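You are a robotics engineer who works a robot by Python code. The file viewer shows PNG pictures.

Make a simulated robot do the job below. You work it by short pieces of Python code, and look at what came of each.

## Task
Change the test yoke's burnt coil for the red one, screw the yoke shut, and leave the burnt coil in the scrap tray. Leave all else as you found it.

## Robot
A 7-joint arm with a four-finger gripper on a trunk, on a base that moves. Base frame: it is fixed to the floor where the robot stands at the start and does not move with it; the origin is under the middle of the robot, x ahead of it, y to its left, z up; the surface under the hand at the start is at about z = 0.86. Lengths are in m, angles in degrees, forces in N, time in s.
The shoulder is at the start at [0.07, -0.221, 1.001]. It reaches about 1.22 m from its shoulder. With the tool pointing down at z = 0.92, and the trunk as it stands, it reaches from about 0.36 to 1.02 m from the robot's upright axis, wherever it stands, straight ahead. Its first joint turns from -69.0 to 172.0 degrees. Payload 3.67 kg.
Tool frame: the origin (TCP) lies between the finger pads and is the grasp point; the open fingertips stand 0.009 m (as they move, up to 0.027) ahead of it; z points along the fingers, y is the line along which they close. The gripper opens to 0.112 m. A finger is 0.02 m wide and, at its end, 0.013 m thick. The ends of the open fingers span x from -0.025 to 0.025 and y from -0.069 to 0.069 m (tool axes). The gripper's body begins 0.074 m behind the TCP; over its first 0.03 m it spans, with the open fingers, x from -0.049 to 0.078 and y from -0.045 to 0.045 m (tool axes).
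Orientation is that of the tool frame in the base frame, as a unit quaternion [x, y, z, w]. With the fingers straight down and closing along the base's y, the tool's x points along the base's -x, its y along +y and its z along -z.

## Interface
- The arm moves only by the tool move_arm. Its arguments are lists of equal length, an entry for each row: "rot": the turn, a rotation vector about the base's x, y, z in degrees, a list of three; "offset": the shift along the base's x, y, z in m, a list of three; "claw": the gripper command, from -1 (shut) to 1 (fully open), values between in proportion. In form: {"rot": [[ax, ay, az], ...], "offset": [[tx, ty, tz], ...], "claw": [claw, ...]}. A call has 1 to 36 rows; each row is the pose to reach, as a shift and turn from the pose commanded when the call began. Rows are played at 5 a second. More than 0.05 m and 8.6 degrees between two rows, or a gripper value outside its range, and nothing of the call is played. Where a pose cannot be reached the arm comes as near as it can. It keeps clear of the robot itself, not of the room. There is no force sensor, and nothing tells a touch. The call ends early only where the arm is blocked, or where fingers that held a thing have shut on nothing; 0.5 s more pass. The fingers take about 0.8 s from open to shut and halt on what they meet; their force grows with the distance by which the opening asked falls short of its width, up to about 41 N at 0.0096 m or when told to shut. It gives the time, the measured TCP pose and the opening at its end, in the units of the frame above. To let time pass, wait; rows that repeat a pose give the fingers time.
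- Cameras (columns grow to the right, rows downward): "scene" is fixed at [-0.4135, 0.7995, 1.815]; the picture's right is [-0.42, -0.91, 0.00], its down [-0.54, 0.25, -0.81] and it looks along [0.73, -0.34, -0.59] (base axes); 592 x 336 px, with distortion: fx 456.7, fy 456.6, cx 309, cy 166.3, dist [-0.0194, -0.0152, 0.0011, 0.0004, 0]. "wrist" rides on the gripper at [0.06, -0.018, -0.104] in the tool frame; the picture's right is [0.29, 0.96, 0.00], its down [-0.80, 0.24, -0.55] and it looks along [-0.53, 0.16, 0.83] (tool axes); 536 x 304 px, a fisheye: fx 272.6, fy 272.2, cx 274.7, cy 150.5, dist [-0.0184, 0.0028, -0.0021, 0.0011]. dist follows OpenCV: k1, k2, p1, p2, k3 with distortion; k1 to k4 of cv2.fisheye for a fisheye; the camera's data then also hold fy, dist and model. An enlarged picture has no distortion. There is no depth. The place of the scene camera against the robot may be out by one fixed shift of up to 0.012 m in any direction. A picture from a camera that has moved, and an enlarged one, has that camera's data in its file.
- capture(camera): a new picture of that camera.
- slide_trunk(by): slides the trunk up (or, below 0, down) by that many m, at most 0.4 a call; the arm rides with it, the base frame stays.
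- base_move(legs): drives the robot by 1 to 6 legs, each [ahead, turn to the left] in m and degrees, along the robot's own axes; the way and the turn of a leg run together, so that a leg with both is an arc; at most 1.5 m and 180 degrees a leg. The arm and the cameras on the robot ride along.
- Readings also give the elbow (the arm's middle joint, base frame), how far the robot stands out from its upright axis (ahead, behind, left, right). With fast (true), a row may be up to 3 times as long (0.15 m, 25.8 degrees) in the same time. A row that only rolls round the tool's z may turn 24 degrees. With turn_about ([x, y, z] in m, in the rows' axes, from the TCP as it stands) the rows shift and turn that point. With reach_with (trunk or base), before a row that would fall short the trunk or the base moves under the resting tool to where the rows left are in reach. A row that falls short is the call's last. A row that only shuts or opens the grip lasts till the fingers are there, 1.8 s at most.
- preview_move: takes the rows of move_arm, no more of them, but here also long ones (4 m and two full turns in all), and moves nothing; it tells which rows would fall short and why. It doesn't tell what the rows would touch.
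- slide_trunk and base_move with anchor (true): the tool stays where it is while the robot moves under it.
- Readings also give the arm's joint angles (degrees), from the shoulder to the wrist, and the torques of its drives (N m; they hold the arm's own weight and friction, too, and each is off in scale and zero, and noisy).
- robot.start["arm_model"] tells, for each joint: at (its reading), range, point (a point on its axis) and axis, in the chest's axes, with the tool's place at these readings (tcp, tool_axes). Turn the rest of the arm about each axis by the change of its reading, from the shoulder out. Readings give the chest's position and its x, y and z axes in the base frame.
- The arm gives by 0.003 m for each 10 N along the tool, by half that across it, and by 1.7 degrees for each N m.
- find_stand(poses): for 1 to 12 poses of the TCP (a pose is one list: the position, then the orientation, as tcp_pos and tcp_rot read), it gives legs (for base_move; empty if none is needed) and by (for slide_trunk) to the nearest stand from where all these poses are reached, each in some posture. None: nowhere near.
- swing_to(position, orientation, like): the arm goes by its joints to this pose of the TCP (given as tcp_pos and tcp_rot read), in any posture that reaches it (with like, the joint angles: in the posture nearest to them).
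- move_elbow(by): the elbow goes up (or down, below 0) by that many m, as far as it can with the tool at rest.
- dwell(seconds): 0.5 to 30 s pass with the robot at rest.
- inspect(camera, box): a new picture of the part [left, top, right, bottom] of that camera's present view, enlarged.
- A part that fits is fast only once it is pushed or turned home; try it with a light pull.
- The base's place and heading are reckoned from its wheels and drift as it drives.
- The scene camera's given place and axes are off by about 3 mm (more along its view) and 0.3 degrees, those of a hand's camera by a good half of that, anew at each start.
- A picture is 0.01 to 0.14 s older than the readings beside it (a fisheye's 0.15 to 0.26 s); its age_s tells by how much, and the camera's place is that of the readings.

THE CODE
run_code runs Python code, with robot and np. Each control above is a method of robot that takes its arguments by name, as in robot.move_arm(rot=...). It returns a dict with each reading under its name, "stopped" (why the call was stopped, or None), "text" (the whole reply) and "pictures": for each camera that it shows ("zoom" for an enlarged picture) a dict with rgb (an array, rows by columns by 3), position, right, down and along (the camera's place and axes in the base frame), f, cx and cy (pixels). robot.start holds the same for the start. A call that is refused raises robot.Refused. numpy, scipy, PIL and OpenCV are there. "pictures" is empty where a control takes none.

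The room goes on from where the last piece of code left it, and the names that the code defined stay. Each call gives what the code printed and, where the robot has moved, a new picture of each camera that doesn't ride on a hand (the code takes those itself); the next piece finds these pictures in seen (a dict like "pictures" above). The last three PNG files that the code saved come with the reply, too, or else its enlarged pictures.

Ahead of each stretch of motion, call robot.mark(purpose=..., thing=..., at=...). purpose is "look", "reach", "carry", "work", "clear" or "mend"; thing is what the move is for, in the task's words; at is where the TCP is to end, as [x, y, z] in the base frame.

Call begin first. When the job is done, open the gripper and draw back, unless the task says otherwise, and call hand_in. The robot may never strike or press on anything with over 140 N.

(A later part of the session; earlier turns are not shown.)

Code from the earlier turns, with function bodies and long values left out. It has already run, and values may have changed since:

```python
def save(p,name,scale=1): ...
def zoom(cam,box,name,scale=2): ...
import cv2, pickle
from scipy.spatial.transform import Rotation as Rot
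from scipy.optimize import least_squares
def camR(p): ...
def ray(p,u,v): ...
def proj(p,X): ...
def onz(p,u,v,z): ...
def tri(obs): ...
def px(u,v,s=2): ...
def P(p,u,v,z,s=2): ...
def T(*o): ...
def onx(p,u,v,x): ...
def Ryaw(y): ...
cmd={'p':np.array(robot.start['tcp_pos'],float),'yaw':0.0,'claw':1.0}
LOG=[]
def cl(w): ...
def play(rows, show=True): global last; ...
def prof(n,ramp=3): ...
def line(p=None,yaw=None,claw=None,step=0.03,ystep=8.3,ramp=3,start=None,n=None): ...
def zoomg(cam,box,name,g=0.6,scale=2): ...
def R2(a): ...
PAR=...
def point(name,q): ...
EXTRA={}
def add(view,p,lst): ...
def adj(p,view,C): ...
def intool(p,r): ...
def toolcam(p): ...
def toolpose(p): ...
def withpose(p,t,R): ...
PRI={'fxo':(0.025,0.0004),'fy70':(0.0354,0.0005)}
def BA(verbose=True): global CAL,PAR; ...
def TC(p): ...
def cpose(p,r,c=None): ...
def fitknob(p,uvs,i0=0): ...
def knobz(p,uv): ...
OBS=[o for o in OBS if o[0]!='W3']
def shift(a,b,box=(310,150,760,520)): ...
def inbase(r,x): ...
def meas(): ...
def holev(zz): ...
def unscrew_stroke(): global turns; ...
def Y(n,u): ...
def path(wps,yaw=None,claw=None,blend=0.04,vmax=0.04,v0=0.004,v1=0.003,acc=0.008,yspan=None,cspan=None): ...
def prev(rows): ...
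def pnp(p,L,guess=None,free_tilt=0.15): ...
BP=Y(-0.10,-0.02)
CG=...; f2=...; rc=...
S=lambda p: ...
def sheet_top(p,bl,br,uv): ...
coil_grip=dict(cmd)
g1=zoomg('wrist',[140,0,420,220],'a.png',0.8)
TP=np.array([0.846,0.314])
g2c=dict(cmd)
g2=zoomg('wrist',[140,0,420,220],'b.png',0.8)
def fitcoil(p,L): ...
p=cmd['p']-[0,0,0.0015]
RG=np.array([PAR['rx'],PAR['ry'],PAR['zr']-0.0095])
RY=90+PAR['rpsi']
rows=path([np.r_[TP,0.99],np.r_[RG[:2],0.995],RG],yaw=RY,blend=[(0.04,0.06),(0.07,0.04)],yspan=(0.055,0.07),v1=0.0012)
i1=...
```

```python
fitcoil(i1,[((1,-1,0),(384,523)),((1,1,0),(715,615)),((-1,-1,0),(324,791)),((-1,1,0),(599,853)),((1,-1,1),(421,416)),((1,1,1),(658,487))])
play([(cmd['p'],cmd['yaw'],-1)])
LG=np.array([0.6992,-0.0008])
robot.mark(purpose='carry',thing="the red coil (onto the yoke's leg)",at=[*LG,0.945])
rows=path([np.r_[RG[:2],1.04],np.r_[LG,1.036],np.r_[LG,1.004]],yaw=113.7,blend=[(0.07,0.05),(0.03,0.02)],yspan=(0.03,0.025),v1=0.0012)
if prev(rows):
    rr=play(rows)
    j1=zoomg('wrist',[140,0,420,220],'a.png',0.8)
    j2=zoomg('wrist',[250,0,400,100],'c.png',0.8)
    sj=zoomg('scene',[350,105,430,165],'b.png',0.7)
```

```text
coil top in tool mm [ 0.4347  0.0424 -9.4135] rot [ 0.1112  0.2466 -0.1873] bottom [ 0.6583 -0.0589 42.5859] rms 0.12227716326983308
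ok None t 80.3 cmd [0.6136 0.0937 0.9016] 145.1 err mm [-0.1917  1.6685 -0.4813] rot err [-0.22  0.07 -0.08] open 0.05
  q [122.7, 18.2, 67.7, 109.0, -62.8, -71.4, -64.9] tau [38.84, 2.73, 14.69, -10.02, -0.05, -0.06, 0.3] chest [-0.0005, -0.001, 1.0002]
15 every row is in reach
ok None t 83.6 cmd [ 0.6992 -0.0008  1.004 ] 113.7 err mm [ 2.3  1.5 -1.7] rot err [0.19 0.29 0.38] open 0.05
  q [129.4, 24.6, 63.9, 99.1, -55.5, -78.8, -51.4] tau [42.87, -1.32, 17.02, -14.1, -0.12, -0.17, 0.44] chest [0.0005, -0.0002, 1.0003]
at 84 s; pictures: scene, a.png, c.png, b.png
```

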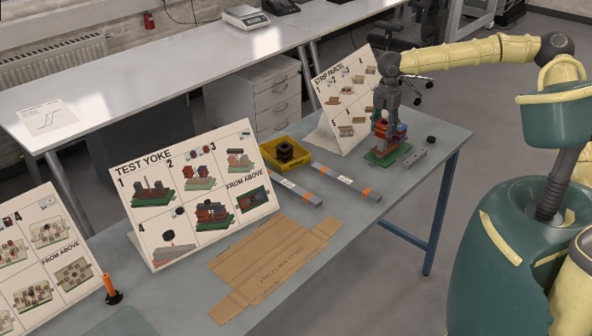

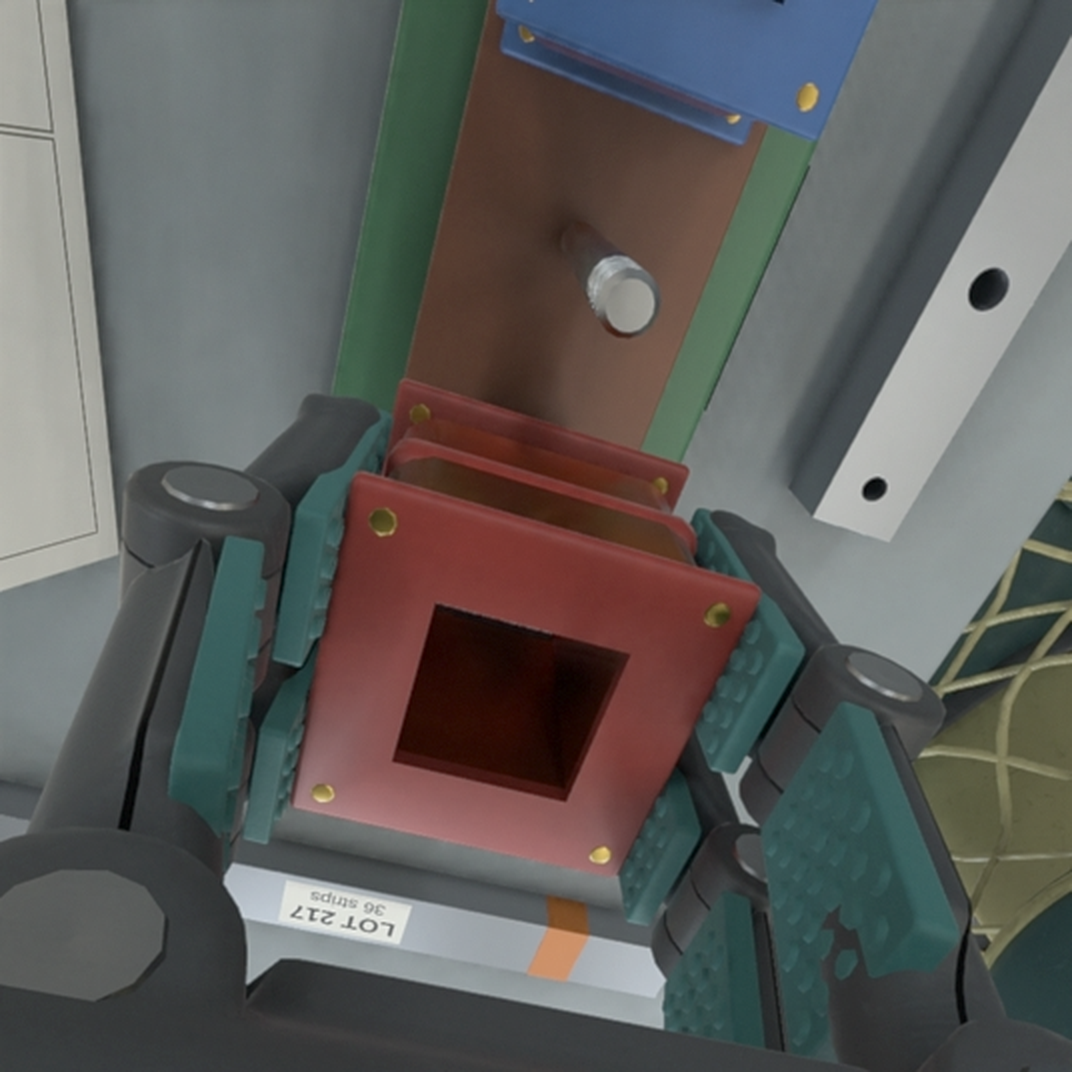

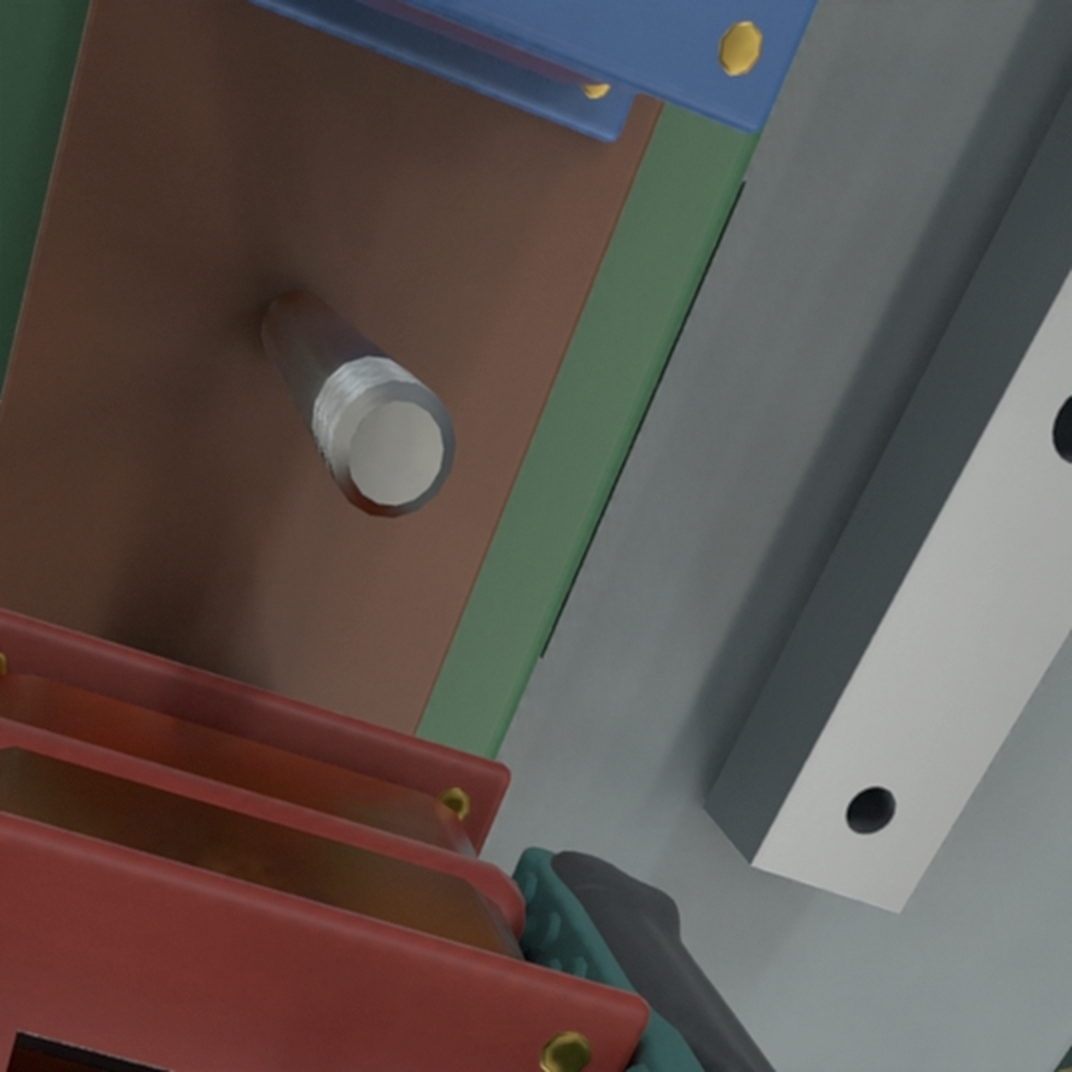

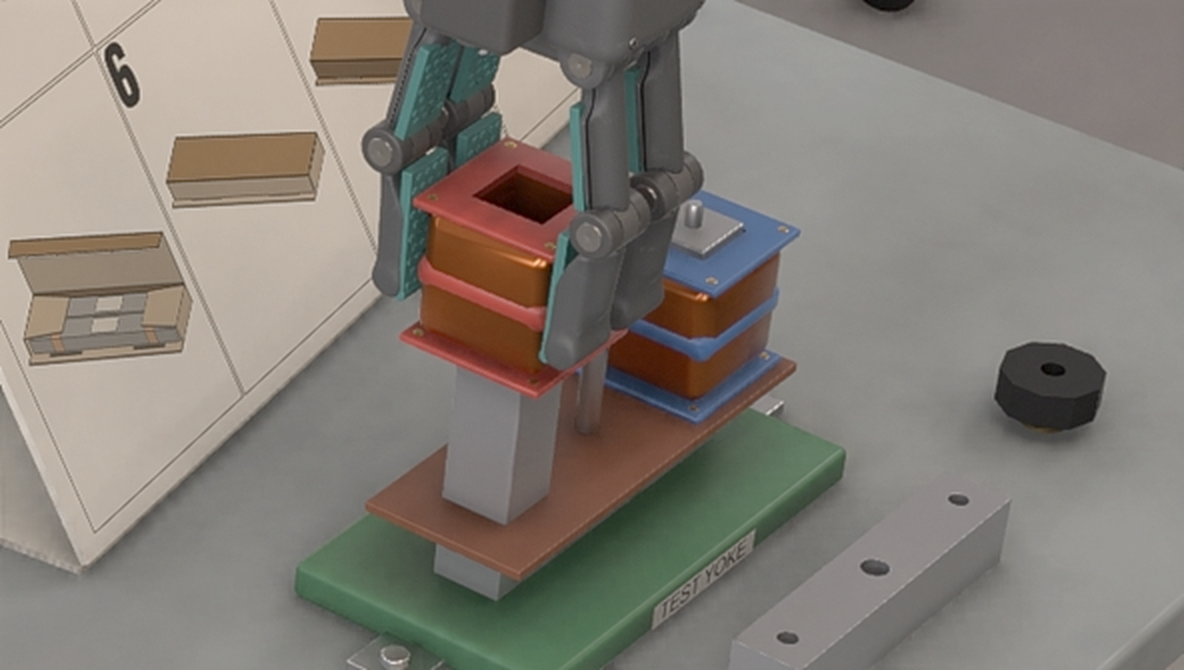

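```python
xr=fitcoil(j1,[((1,-1,0),(383,521)),((1,1,0),(717,615)),((-1,-1,0),(323,792)),((-1,1,0),(600,855)),((1,-1,1),(420,412)),((1,1,1),(658,486))])
PAR.update(tx=BP[0],ty=BP[1],tz=0.884,tpsi=23.5,o1x=0.55,o1y=0.16,o1z=0.88,o2x=0.57,o2y=0.17,o2z=0.88)
EXTRA['th']=lambda n,q: np.r_[np.array([q['tx'],q['ty']])+R2(q['tpsi'])@[0,n[1]*q['d']],q['tz']]
EXTRA['tc']=lambda n,q: np.r_[np.array([q['tx'],q['ty']])+R2(q['tpsi'])@[n[1]*q['hw'],n[2]*q['hl']],q['tz']]
for k in ['o1x','o1y','o1z','o2x','o2y','o2z']: PAR.pop(k)
def rd(c): return [r for cc,r in LOG if np.allclose(cc['p'],c['p']) and cc['yaw']==c['yaw']][-1]
add('W5',cpose(f2,rc,{'p':CG,'yaw':113.6}),[(('th',1),(972,565)),(('tc',1,1),(894,599)),(('tc',-1,1),(989,626))])
add('W6',cpose(g1,rd(coil_grip),coil_grip),[(('l',-1,1,0),(995,33)),(('rod',),(725,413)),(('pin',),(497,757)),(('r',-1,-1,0),(581,952)),(('r',1,-1,1),(432,848)),(('th',1),(972,572)),(('tc',1,1),(892,607)),(('tc',-1,1),(987,635))])
add('W7',cpose(g2,rd(g2c),g2c),[(('l',-1,1,0),(770,92)),(('rod',),(603,271)),(('r',1,1,0),(473,881)),(('th',1),(851,465)),(('th',0),(955,274)),(('tc',1,1),(794,491)),(('tc',-1,1),(866,515))])
LJ=[(('l',-1,1,0),(807,97)),(('rod',),(629,301)),(('th',1),(874,489)),(('th',0),(988,288)),(('tc',1,1),(814,517)),(('tc',-1,1),(890,541))]
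add('W8',cpose(j1,rr),LJ)
add('W8',cpose(j2,rr),[(('l',-1,1,0),(740,48)),(('rod',),(397,454)),(('th',1),(871,810)),(('tc',1,1),(751,864)),(('tc',-1,1),(900,912))])
add('S',sj,[(('th',1),(787,637)),(('th',0),(874,567)),(('th',-1),(958,499))])
LOOSE={'W1','W5','W6','W7','W8'}
def BA(verbose=True):
    global PAR,CAL
    keys=list(PAR); views=['wrist']+sorted({o[0] for o in OBS}-{'T'})
    sig={v:np.r_[[0.0012 if v in LOOSE else 0.0007]*3,np.radians([0.1,0.1,0.2])] for v in views}
    sig['wrist']=np.r_[0.0015,0.0015,0.0025,[np.radians(0.17)]*3]; sig['S']=np.r_[[0.007]*3,[np.radians(0.3)]*3]
    sc=np.array([1. if ('psi' in k or 'phi' in k) else 0.001 for k in keys]); q0=np.array([PAR[k] for k in keys])
    def un(x):
        q=dict(zip(keys,q0+x[:len(keys)]*sc)); C={v:x[len(keys)+6*i:len(keys)+6*i+6]*sig[v] for i,v in enumerate(views)}; return q,C
    G={}
    for o in OBS: G.setdefault((o[0],o[1]['f'],o[1]['cx'],o[1]['cy']),[]).append(o)
    order=[o for g in G.values() for o in g]
    def f(x):
        q,C=un(x); r=[]
        for key,g in G.items():
            r.append((proj(adj(g[0][1],key[0],C),[point(o[2],q) for o in g])-np.array([o[3] for o in g]))/0.5)
        return np.r_[np.vstack(r).ravel(),x[len(keys):],x[:len(keys)]/30,[(q[k]-m)/s for k,(m,s) in PRI.items()]]
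    s=least_squares(f,np.zeros(len(keys)+6*len(views)),loss='soft_l1',f_scale=2)
    PAR,CAL=un(s.x); sd=np.sqrt(np.diag(np.linalg.inv(s.jac.T@s.jac)))
    res=f(s.x)[:2*len(OBS)].reshape(-1,2)*0.5
    if verbose:
        print('rms',res.std()); print({k:round(float(PAR[k]),4) for k,e in zip(keys,sd)})
        for v in views: print(v,CAL[v][:3]*1000,np.degrees(CAL[v][3:]))
        for o,e in zip(order,res):
            if np.abs(e).max()>1.6: print('out',o[0],o[2],e)
BA()
def tool_of(view):
    p=[o[1] for o in OBS if o[0]==view][0]; W=adj(p,view,CAL); Tt=TC(p)
    R=camR(W).T@camR(Tt); return np.array(W['position'])-R@Tt['position'],Rot.from_matrix(R)
xr=fitcoil(j1,[((1,-1,0),(383,521)),((1,1,0),(717,615)),((-1,-1,0),(323,792)),((-1,1,0),(600,855)),((1,-1,1),(420,412)),((1,1,1),(658,486))])
xb=fitcoil(g2,[((1,-1,0),(382,527)),((1,1,0),(709,621)),((-1,-1,0),(321,793)),((-1,1,0),(594,856)),((1,-1,1),(420,418)),((1,1,1),(655,492))])
leg=np.array([PAR['px'],PAR['py']])
for v,x in (('W6',xb),('W7',xb),('W8',xr)):
    t,R=tool_of(v); Rc=R*Rot.from_rotvec(x[3:],degrees=True); top=t+R.apply(x[:3]/1000); bot=top+Rc.apply([0,0,0.052])
    print(v,'tool',t,'bottom-leg mm',(bot[:2]-leg)*1000,'z',bot[2],'top',(top[:2]-leg)*1000,'rot',(Rc*Ryaw(90+PAR['psi']).inv()).as_rotvec(degrees=True))
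    if v!='W6': print(proj(S(sj),[top+Rc.apply([a*PAR['rv'],b*PAR['rv'],c*PAR['hc']]) for a,b,c in [(-1,-1,1),(-1,1,1),(-1,-1,0),(1,-1,0)]])*2+.5)
print('seen W7',[(426,292),(541,342),(438,155),(518,103)],'W8',[(418,332),(534,382),(430,198),(511,144)])
```

```text
coil top in tool mm [  0.9941  -0.0924 -10.3849] rot [ 0.3245  0.3225 -0.0323] bottom [ 1.2868 -0.387  41.6134] rms 0.31972952236377195
rms 0.4635330524109223
{'yx': 0.7206, 'yy': -0.0486, 'psi': 23.4974, 'zbar': 0.9824, 'd': 0.0521, 'hw': 0.0123, 'hl': 0.0643, 'hbar': 0.0258, 'zk': 1.0028, 'kx': 0.7206, 'ky': -0.0485, 'kphi': 23.4204, 'kr': 0.018, 'rv': 0.0215, 'hc': 0.049, 'zc': 0.9545, 'zr': 0.9114, 'bx': 0.6998, 'by': -0.0008, 'bpsi': 23.5403, 'lx': 0.7413, 'ly': -0.0963, 'lpsi': 23.5359, 'rx': 0.614, 'ry': 0.0935, 'rpsi': 55.0485, 'fy70': 0.0354, 'fz70': 0.0229, 'fxo': 0.0247, 'fxi': 0.0053, 'fy48': 0.0244, 'fz48': 0.0255, 'zrod': 0.9954, 'px': 0.6999, 'py': -0.0008, 'pz': 0.9653, 'tx': 0.6365, 'ty': -0.1061, 'tz': 0.8843, 'tpsi': 23.4974}
wrist [ 0.9324 -0.5288 -0.2929] [ 0.2138 -0.0143 -0.1207]
S [-9.2072  1.1541  4.3503] [-0.0291 -0.0398  0.0004]
W0 [-0.0891 -0.0414 -0.5005] [ 0.0143 -0.0334 -0.108 ]
W1 [-0.0139 -1.2988  0.0568] [ 0.2865 -0.071   0.4238]
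W2 [-0.6785  0.1446 -0.642 ] [ 0.0588  0.0382 -0.058 ]
W4 [0.3347 0.4771 0.0248] [-0.0033  0.0795 -0.102 ]
W5 [0.9403 0.1456 2.9407] [ 0.0842  0.0552 -0.1017]
W6 [0.0989 0.0923 0.7068] [-0.0289  0.035   0.019 ]
W7 [-0.9764 -0.1372  0.2396] [ 0.0387 -0.1827  0.0571]
W8 [ 1.493  -0.6417  0.0695] [-0.0617  0.026  -0.1438]
out W0 ('kv', 5) [-1.9302  0.3803]
out W1 ('kv', 3) [0.0895 1.7447]
out T ('f48', 2, 1) [-1.7848  0.4142]
out W8 ('rod',) [0.5818 2.0518]
coil top in tool mm [  1.2019  -0.1035 -10.4244] rot [0.3869 0.3508 0.0038] bottom [ 1.5202 -0.4546 41.5735] rms 0.3194055148542079
coil top in tool mm [-0.2648 -0.2838 -9.13  ] rot [0.1038 0.3971 0.2801] bottom [ 0.0958 -0.3771 42.8687] rms 0.30706256275952315
W6 tool [ 0.699  -0.001   0.9452] bottom-leg mm [-0.5883 -0.1187] z 0.9023379397944563 top [-0.755   0.1137] rot [-0.2561 -0.1836  0.0362]
W7 tool [ 0.6982 -0.0011  1.0211] bottom-leg mm [-1.1889 -0.2025] z 0.9782759598631772 top [-1.4926 -0.0308] rot [-0.1895 -0.3345  0.0861]
[[424.4928 292.2861]
 [539.7703 342.0166]
 [438.2168 156.5768]
 [518.021  103.6557]]
W8 tool [ 0.7008 -0.0015  1.004 ] bottom-leg mm [ 1.7715 -1.8132] z 0.9624561173179091 top [ 1.5156 -1.771 ] rot [-0.0476 -0.2818  0.4216]
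[[419.7949 329.617 ]
 [534.5895 379.2046]
 [433.5906 195.4772]
 [512.1661 142.3667]]
seen W7 [(426, 292), (541, 342), (438, 155), (518, 103)] W8 [(418, 332), (534, 382), (430, 198), (511, 144)]
at 84 s; pictures: none, as the robot has not moved
```

```python
def brass(p,uv,rad=22):
    # centroid of a brass rivet near uv (picture shown at scale 2)
    im=cv2.resize(p['rgb'],None,fx=2,fy=2,interpolation=cv2.INTER_CUBIC).astype(float); u,v=int(uv[0]),int(uv[1])
    x0,y0=max(u-rad,0),max(v-rad,0); w=im[y0:v+rad+1,x0:u+rad+1]
    m=((w[...,1]-w[...,2])/(w[...,1]+w[...,2]+10)>0.14).astype(np.uint8)
    n,lab,st,cen=cv2.connectedComponentsWithStats(m)
    if n<2: return None
    i=1+np.argmax(st[1:,4]); return (cen[i][0]+x0,cen[i][1]+y0)
rr=play(line(cmd['p']+[-0.0019,0.0013,-0.002],113.45,n=2,ramp=1))
j1=zoomg('wrist',[140,0,420,220],'a.png',0.8)
j2=zoomg('wrist',[250,0,400,100],'c.png',0.8)
sj=zoomg('scene',[350,105,430,165],'b.png',0.7)
```

```text
ok None t 84.3 cmd [0.6973 0.0005 1.002 ] 113.5 err mm [ 1.6  0.3 -1.4] rot err [0.06 0.1  0.06] open 0.05
  q [129.5, 24.6, 63.7, 99.5, -55.4, -78.5, -50.6] tau [41.61, -1.33, 15.51, -13.34, -0.07, -0.13, 0.27] chest [0.0005, -0.0002, 1.0003]
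at 84 s; pictures: scene, a.png, c.png, b.png
```

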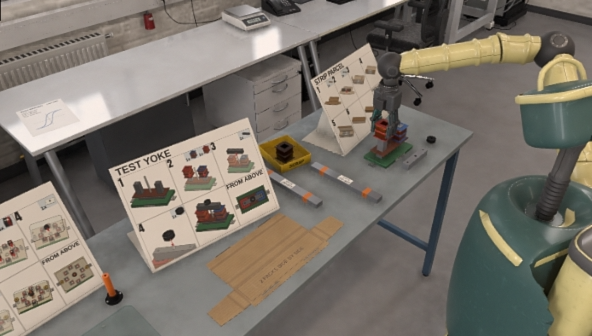

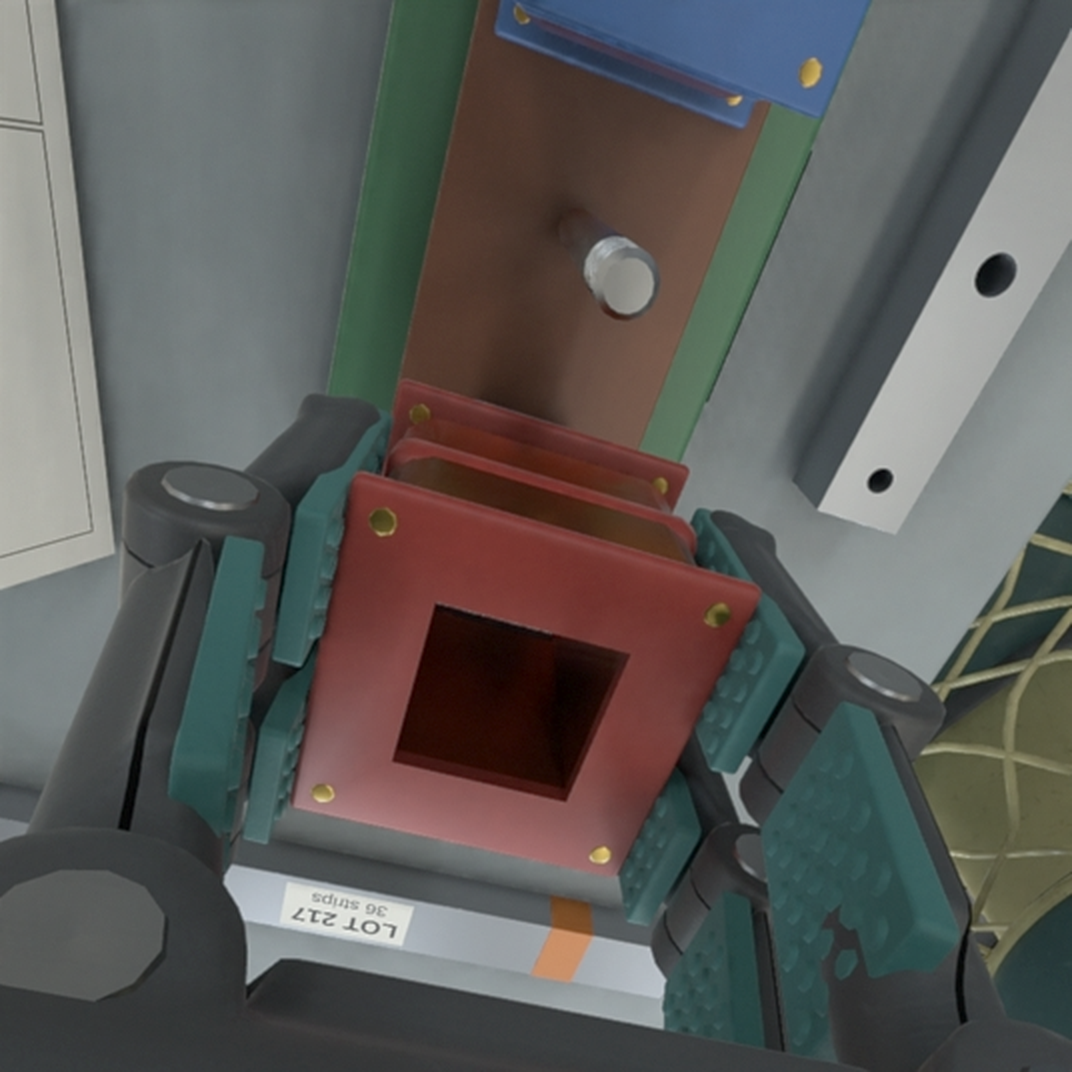

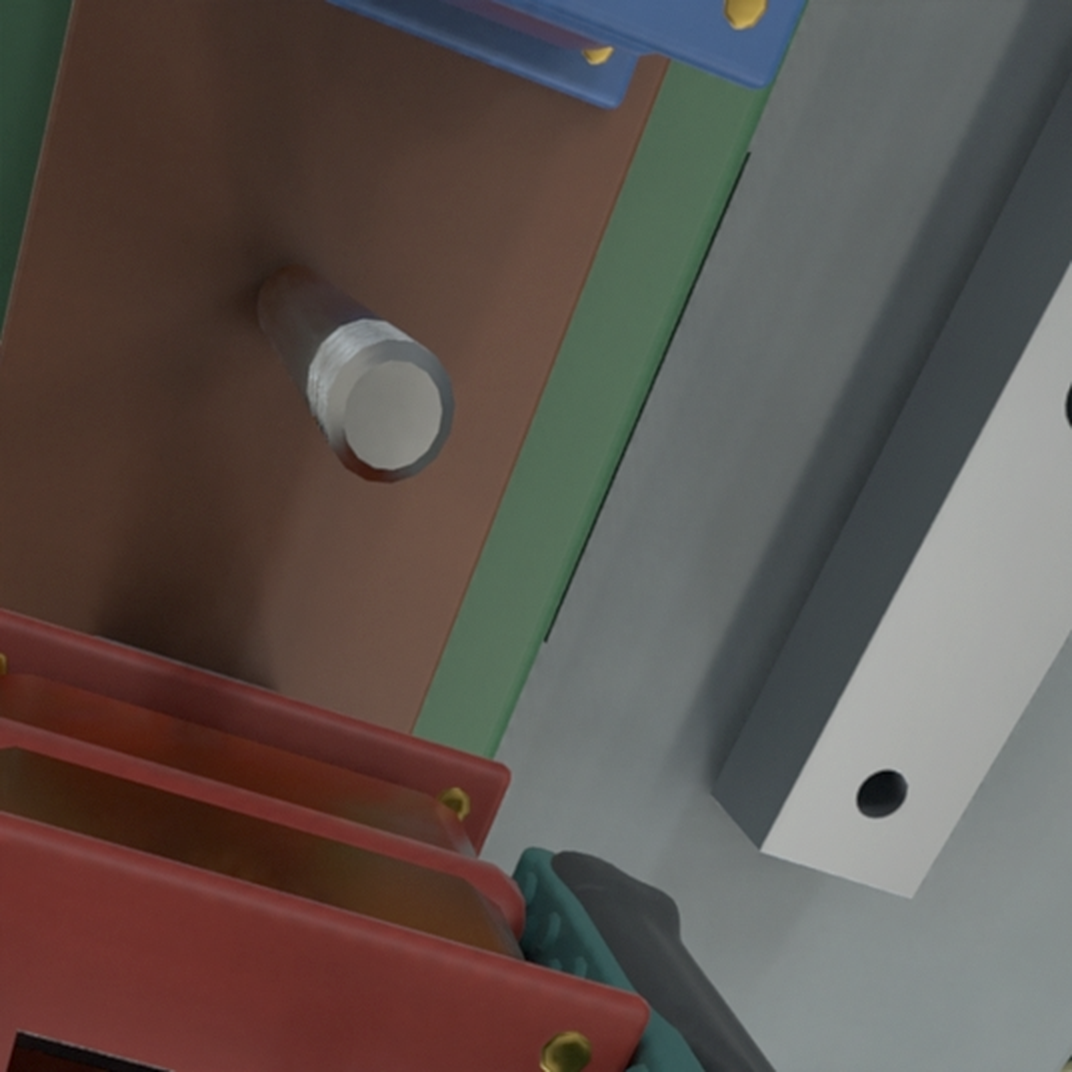

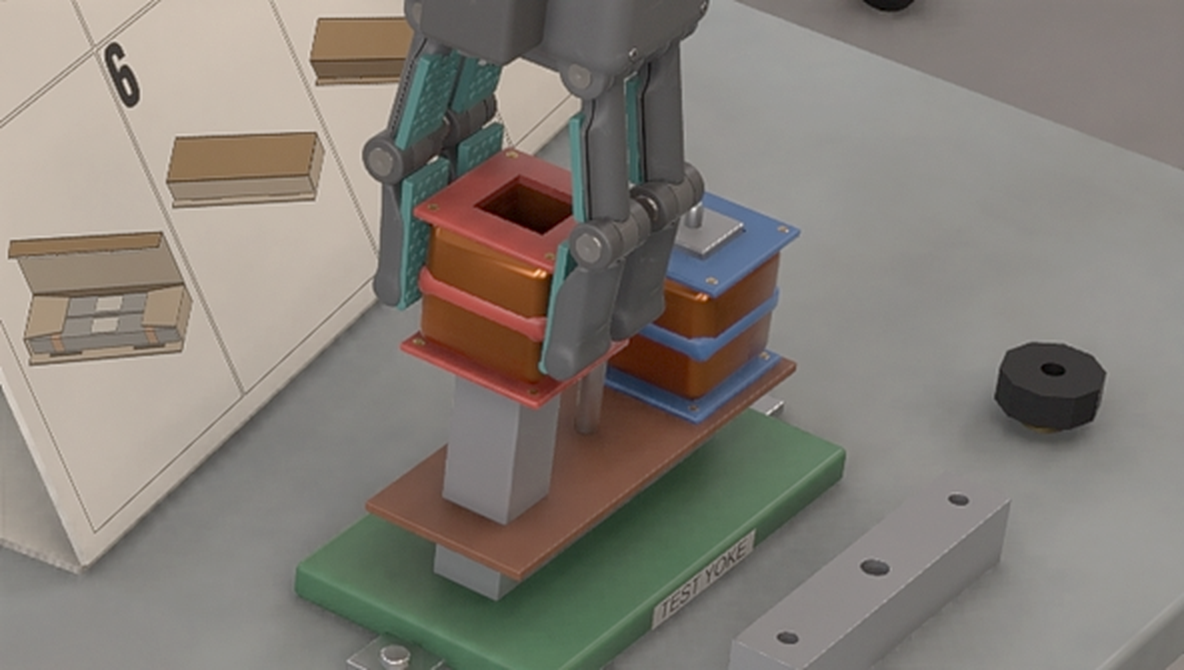

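```python
LJ=[(('l',-1,1,0),(810,72)),(('rod',),(627,283)),(('th',1),(880,480)),(('th',0),(995,274)),(('tc',1,1),(819,510)),(('tc',-1,1),(896,534))]
add('W9',cpose(j1,rr),LJ); LOOSE.add('W9')
add('W9',cpose(j2,rr),[(('rod',),(393,414)),(('th',1),(881,793)),(('tc',1,1),(760,851)),(('tc',-1,1),(912,898))])
BA(False)
leg=np.array([PAR['px'],PAR['py']])
xr=fitcoil(j1,[((1,-1,0),(383,521)),((1,1,0),(717,615)),((-1,-1,0),(323,792)),((-1,1,0),(600,855)),((1,-1,1),(420,412)),((1,1,1),(658,486))])
for v,x in (('W8',xr),('W9',xr)):
    t,R=tool_of(v); Rc=R*Rot.from_rotvec(x[3:],degrees=True); top=t+R.apply(x[:3]/1000); bot=top+Rc.apply([0,0,0.052])
    print(v,'tool',t,'bottom-leg mm',(bot[:2]-leg)*1000,'z',bot[2],'top',(top[:2]-leg)*1000,'rot',(Rc*Ryaw(90+PAR['psi']).inv()).as_rotvec(degrees=True))
    print(proj(S(sj),[top+Rc.apply([a*PAR['rv'],b*PAR['rv'],c*PAR['hc']]) for a,b,c in [(-1,-1,1),(-1,1,1),(-1,-1,0),(1,-1,0)]])*2+.5)
print('seen',[(419,342),(535,392),(432,207),(512,154)])
print('ideal',proj(S(sj),[np.r_[leg,top[2]]+Ryaw(113.5).apply([a*PAR['rv'],b*PAR['rv'],c*PAR['hc']]) for a,b,c in [(-1,-1,1),(-1,1,1),(-1,-1,0),(1,-1,0)]])*2+.5)
```

```text
coil top in tool mm [  1.2392  -0.1241 -10.4786] rot [ 0.3739  0.3493 -0.0015] bottom [ 1.5562 -0.4635 41.5193] rms 0.3199819821752534
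W8 tool [ 0.7006 -0.0014  1.0041] bottom-leg mm [ 1.7797 -1.8207] z 0.9625500717076575 top [ 1.5188 -1.7815] rot [-0.0443 -0.2873  0.4268]
[[419.7886 329.533 ]
 [534.6184 379.1385]
 [433.6206 195.3662]
 [512.1976 142.2643]]
W9 tool [0.6988 0.0002 1.0016] bottom-leg mm [-0.0379 -0.2051] z 0.9600690431845148 top [-0.3423 -0.1638] rot [-0.0454 -0.3355 -0.0163]
[[417.595  339.7502]
 [531.7928 390.0383]
 [431.4526 205.8179]
 [510.9677 152.8535]]
seen [(419, 342), (535, 392), (432, 207), (512, 154)]
ideal [[416.9382 339.9302]
 [531.2026 389.627 ]
 [430.4048 205.5369]
 [509.8763 152.9452]]
at 84 s; pictures: none, as the robot has not moved
```

```python
rr=play(line(cmd['p']+[0.0002,0.0003,-0.009],n=4,ramp=1))
j3=zoomg('wrist',[140,0,420,220],'a.png',0.8)
sj=zoomg('scene',[350,105,430,165],'b.png',0.7)
```

```text
ok None t 85.5 cmd [0.6975 0.0008 0.993 ] 113.5 err mm [ 1.   0.8 -1.3] rot err [-0.06 -0.1   0.06] open 0.05
  q [128.8, 24.7, 63.8, 100.0, -56.5, -78.0, -49.9] tau [42.03, -1.22, 18.19, -12.24, 0.82, -0.2, 0.31] chest [0.0012, -0.0011, 1.0009]
at 86 s; pictures: scene, a.png, b.png
```

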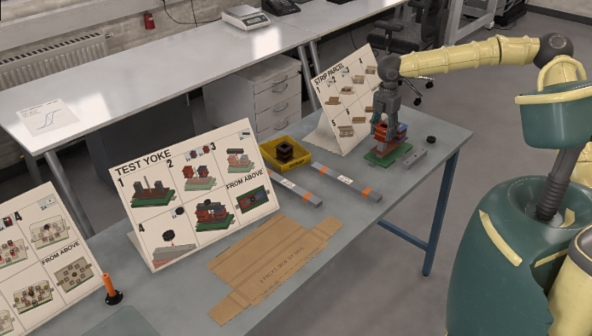

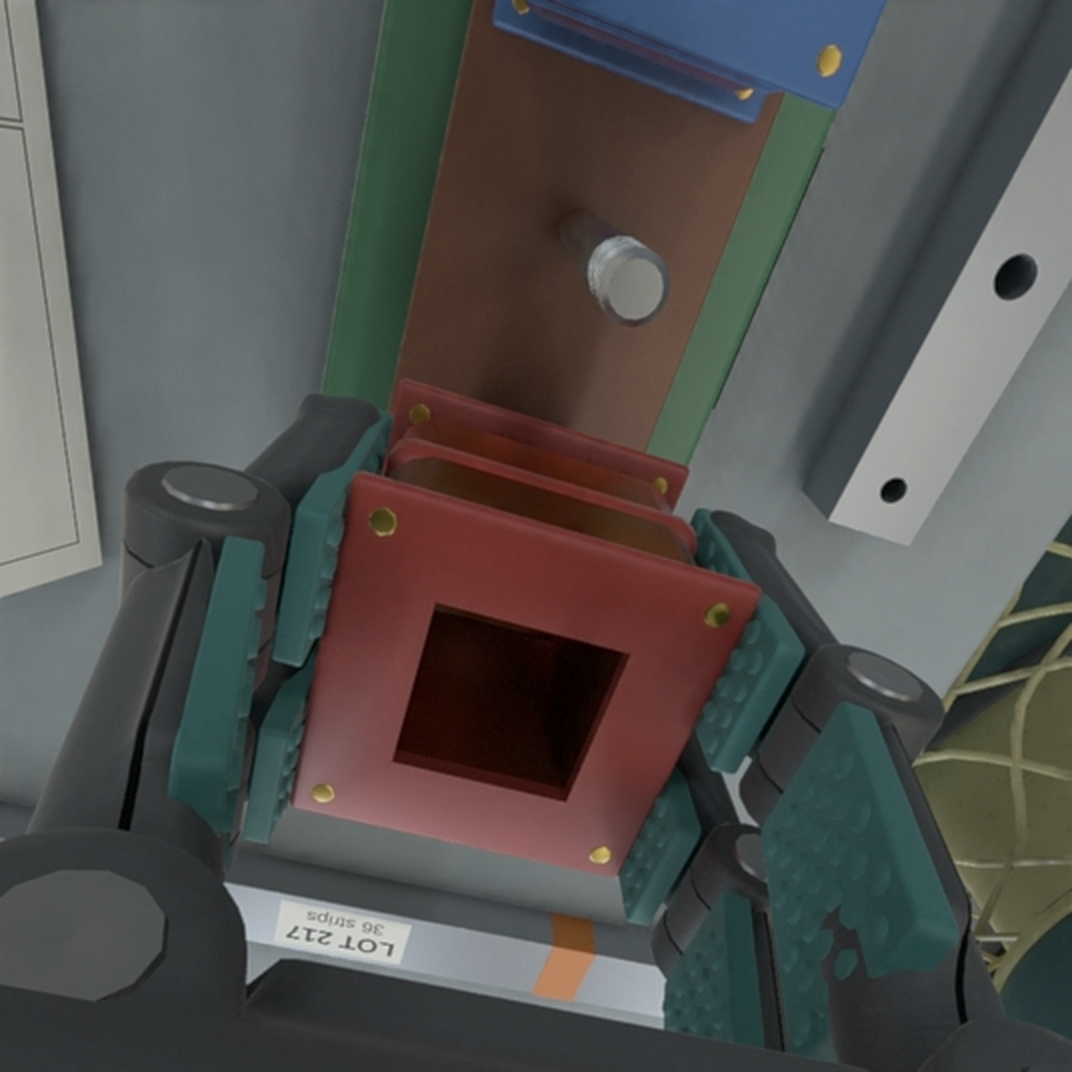

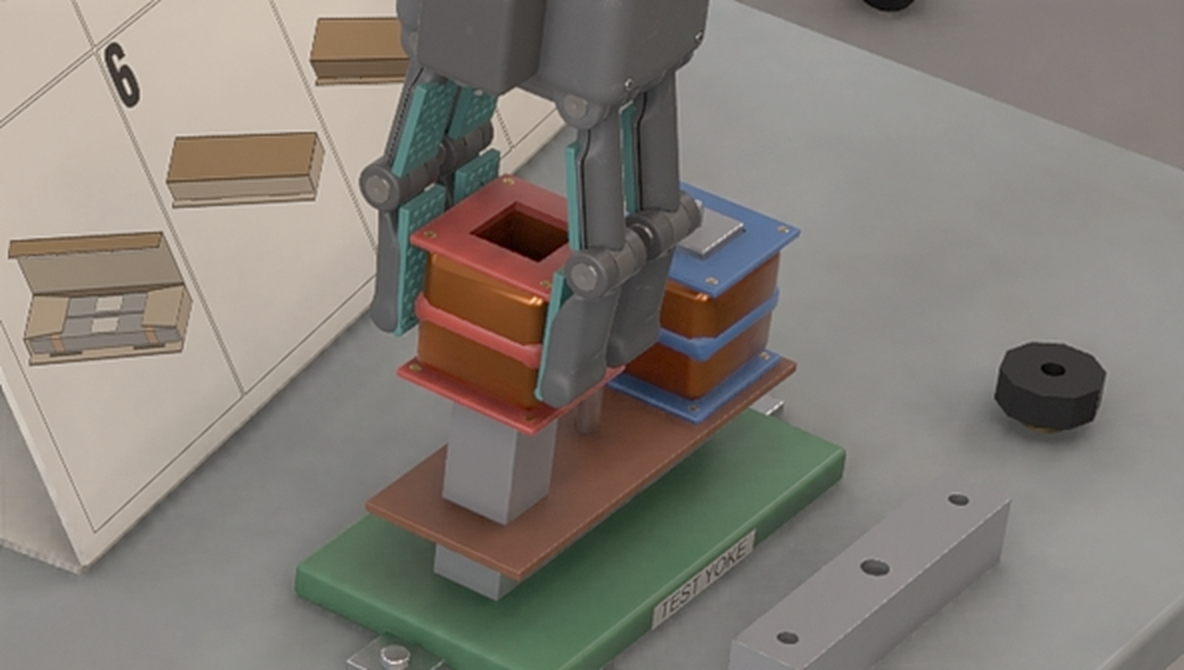

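```python
rr=play(line([0.6978,0.0004,0.9425],step=0.007,ramp=3))
j3=zoomg('wrist',[140,0,420,220],'a.png',0.8)
sj=zoomg('scene',[350,105,430,165],'b.png',0.7)
```

```text
ok None t 87.7 cmd [0.6978 0.0004 0.9425] 113.5 err mm [-0.2 -0.7  1.7] rot err [-0.1   0.06  0.06] open 0.05
  q [126.4, 24.6, 62.0, 102.0, -59.1, -74.4, -48.6] tau [39.84, -2.02, 14.57, -10.33, 0.61, -0.01, 0.17] chest [0.001, 0.0006, 1.0017]
at 88 s; pictures: scene, a.png, b.png
```

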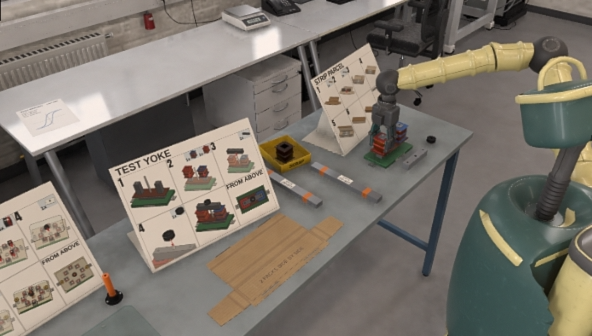

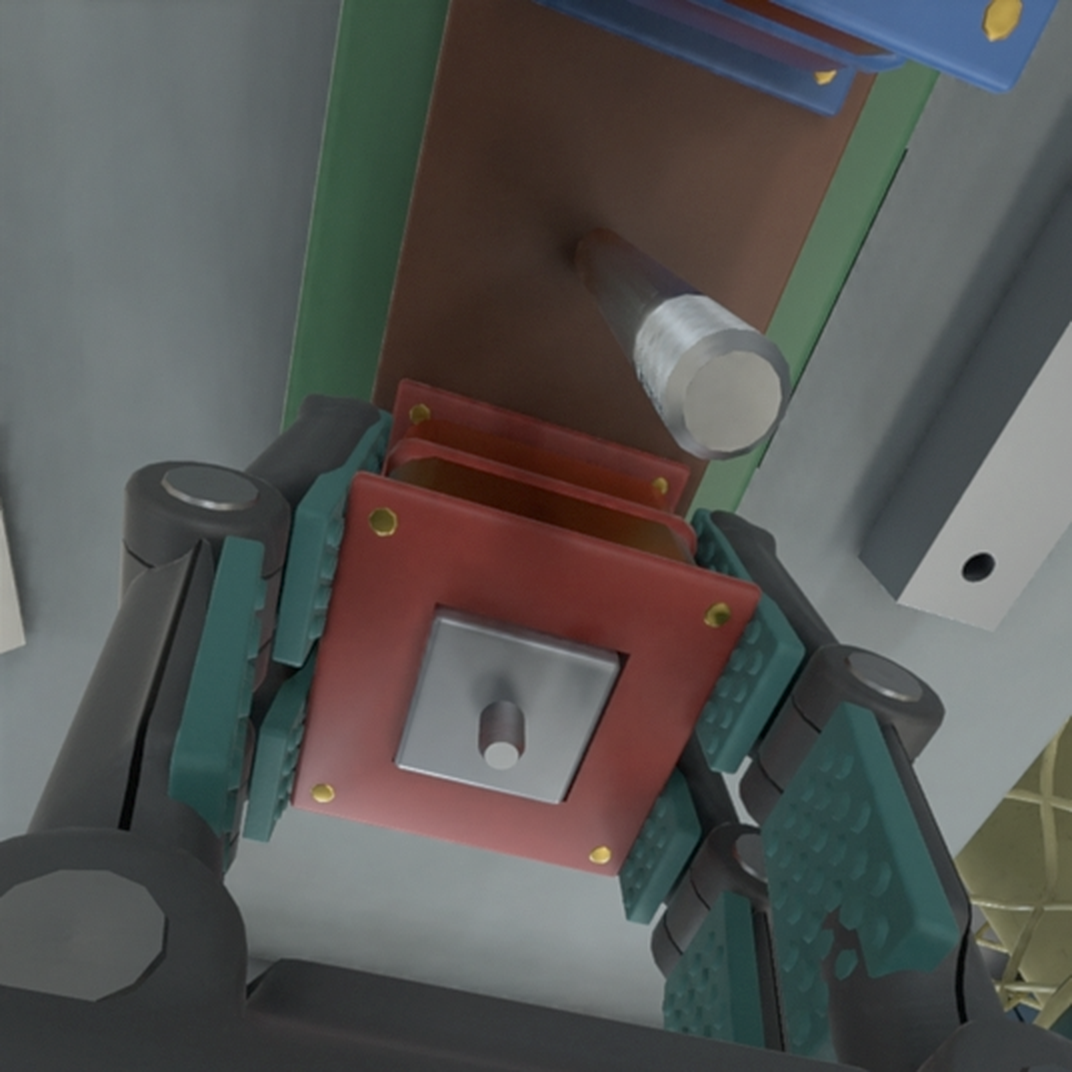

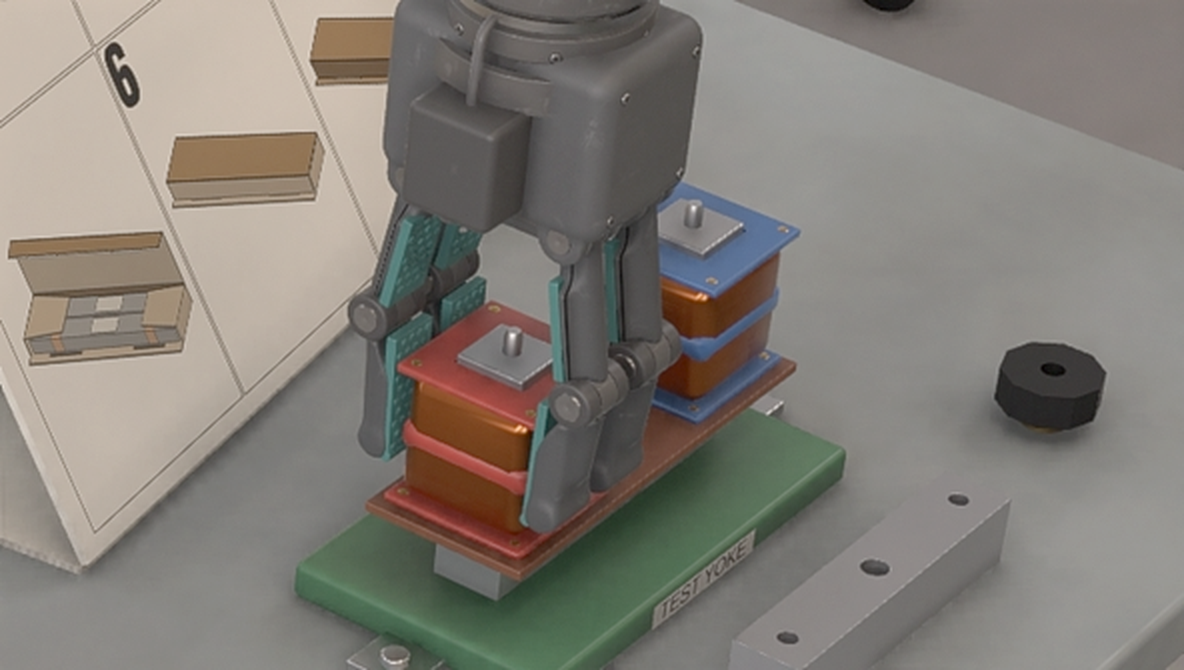

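```python
print(proj(S(sj),[point(('b',1,1,0),PAR),point(('b',-1,1,0),PAR)])*2+.5)
robot.mark(purpose='clear',thing="the red coil",at=list(cmd['p']))
play([(cmd['p']+[0,0,0.001],cmd['yaw'],cl(0.07))])
B2=np.array([PAR['tx'],PAR['ty'],0.8907])
robot.mark(purpose='reach',thing="the yoke's bar",at=list(B2))
rows=path([np.r_[cmd['p'][:2],1.045],np.r_[B2[:2],1.035],B2],yaw=113.5,claw=cl(0.046),blend=[(0.035,0.035),(0.04,0.06)],cspan=(0.07,0.08),v1=0.0012)
if prev(rows):
    rr=play(rows)
    k1=zoomg('wrist',[140,0,420,220],'a.png',0.8)
    sk=zoomg('scene',[350,112,430,172],'b.png',0.7)
```

```text
[[415.0093 362.9367]
 [528.9699 412.7565]]
ok None t 88.4 cmd [0.6978 0.0004 0.9435] 113.5 err mm [ 1.1  0.3 -0.2] rot err [-0.03  0.16  0.06] open 0.0692
  q [126.4, 24.5, 62.0, 102.1, -59.1, -74.4, -48.6] tau [40.45, -0.47, 14.59, -12.07, 0.0, -0.02, 0.18] chest [0.001, 0.0005, 1.0015]
17 every row is in reach
ok None t 92.1 cmd [ 0.6365 -0.1061  0.8907] 113.5 err mm [-0.3506  0.6317 -0.6   ] rot err [0.06 0.1  0.01] open 0.0456
  q [128.2, 37.3, 57.0, 116.6, -65.7, -71.2, -47.1] tau [35.16, -6.03, 14.35, -9.39, -0.01, -0.02, 0.22] chest [0.0002, -0.0001, 0.9997]
at 92 s; pictures: scene, a.png, b.png
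```

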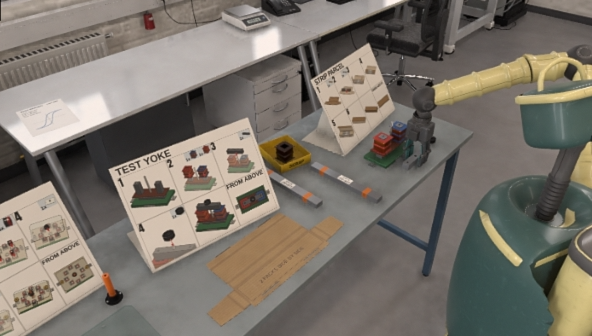

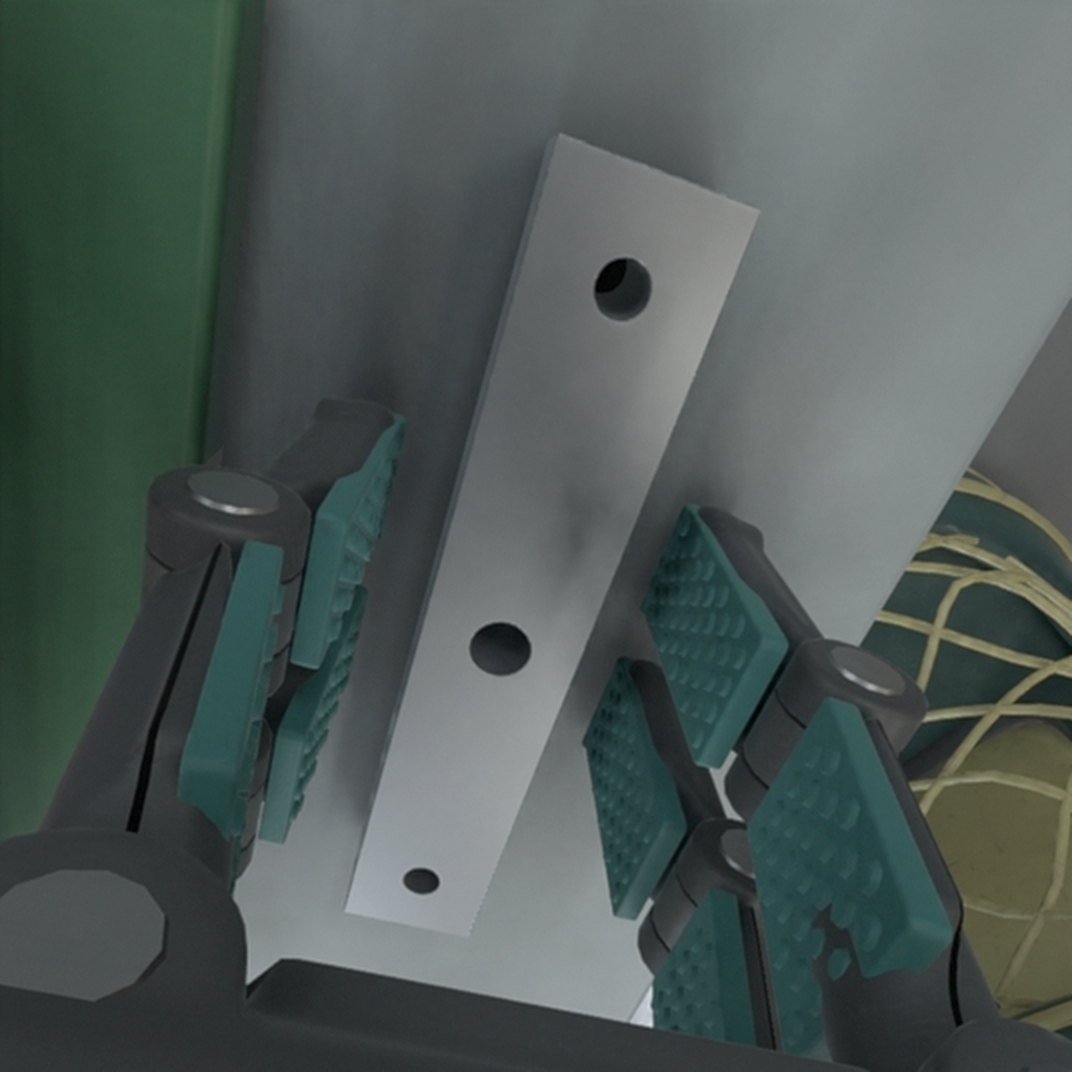

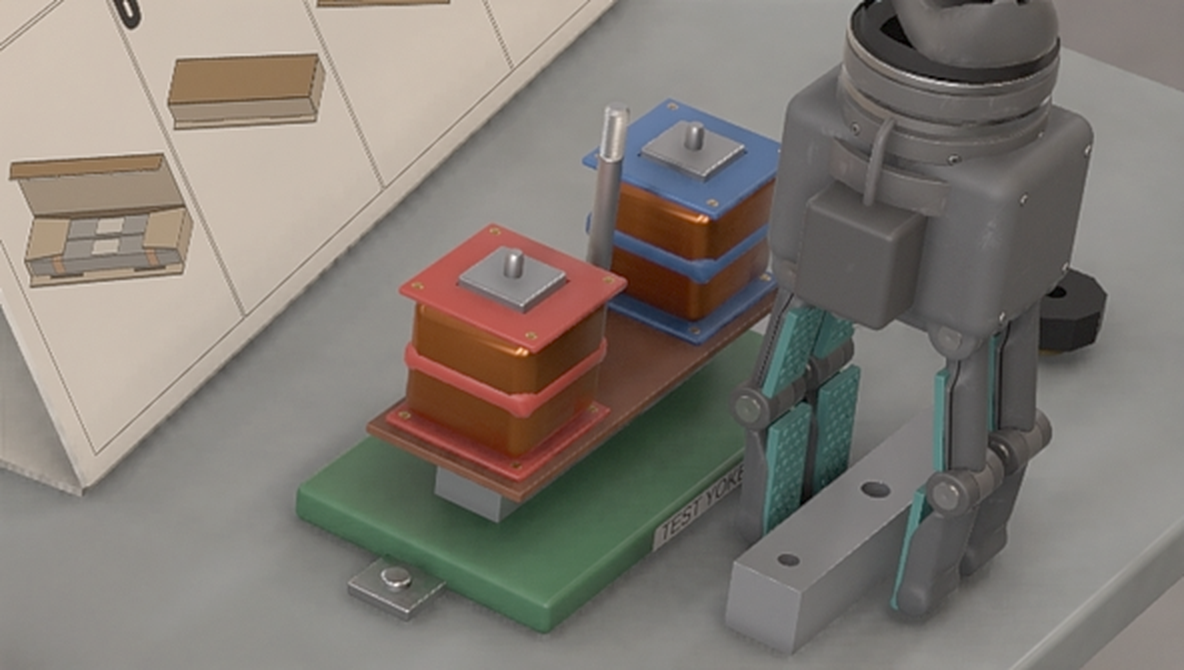

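```python
play([(cmd['p'],cmd['yaw'],-1)])
H=np.array([0.7197,-0.048])
robot.mark(purpose='carry',thing="the yoke's bar (onto the rod and pins)",at=[*H,0.989])
rows=path([np.r_[B2[:2],1.058],np.r_[H,1.056],np.r_[H,1.0315]],yaw=113.5,blend=[(0.06,0.04),(0.03,0.015)],v1=0.0008)
if prev(rows):
    rr=play(rows)
    l1=zoomg('wrist',[140,0,420,220],'a.png',0.8)
    l2=zoomg('wrist',[225,0,375,80],'c.png',0.8)
    sl=zoomg('scene',[358,95,438,155],'b.png',0.7)
```

```text
ok None t 93.0 cmd [ 0.6365 -0.1061  0.8907] 113.5 err mm [-0.6506  0.9317 -0.5   ] rot err [ 0.06  0.1  -0.09] open 0.0249
  q [128.3, 37.4, 57.0, 116.7, -65.7, -71.1, -47.0] tau [36.67, -9.18, 14.3, -10.53, -0.04, -0.55, 0.42] chest [0.0001, 0.0, 0.9997]
15 every row is in reach
ok None t 96.5 cmd [ 0.7197 -0.048   1.0315] 113.5 err mm [ 1.5  3.  -2.1] rot err [0.06 0.1  0.01] open 0.0249
  q [130.5, 27.8, 63.4, 96.8, -55.3, -82.1, -55.4] tau [43.8, -3.49, 17.47, -13.49, 0.21, -0.15, 0.26] chest [-0.0, -0.001, 1.001]
at 96 s; pictures: scene, a.png, c.png, b.png
```

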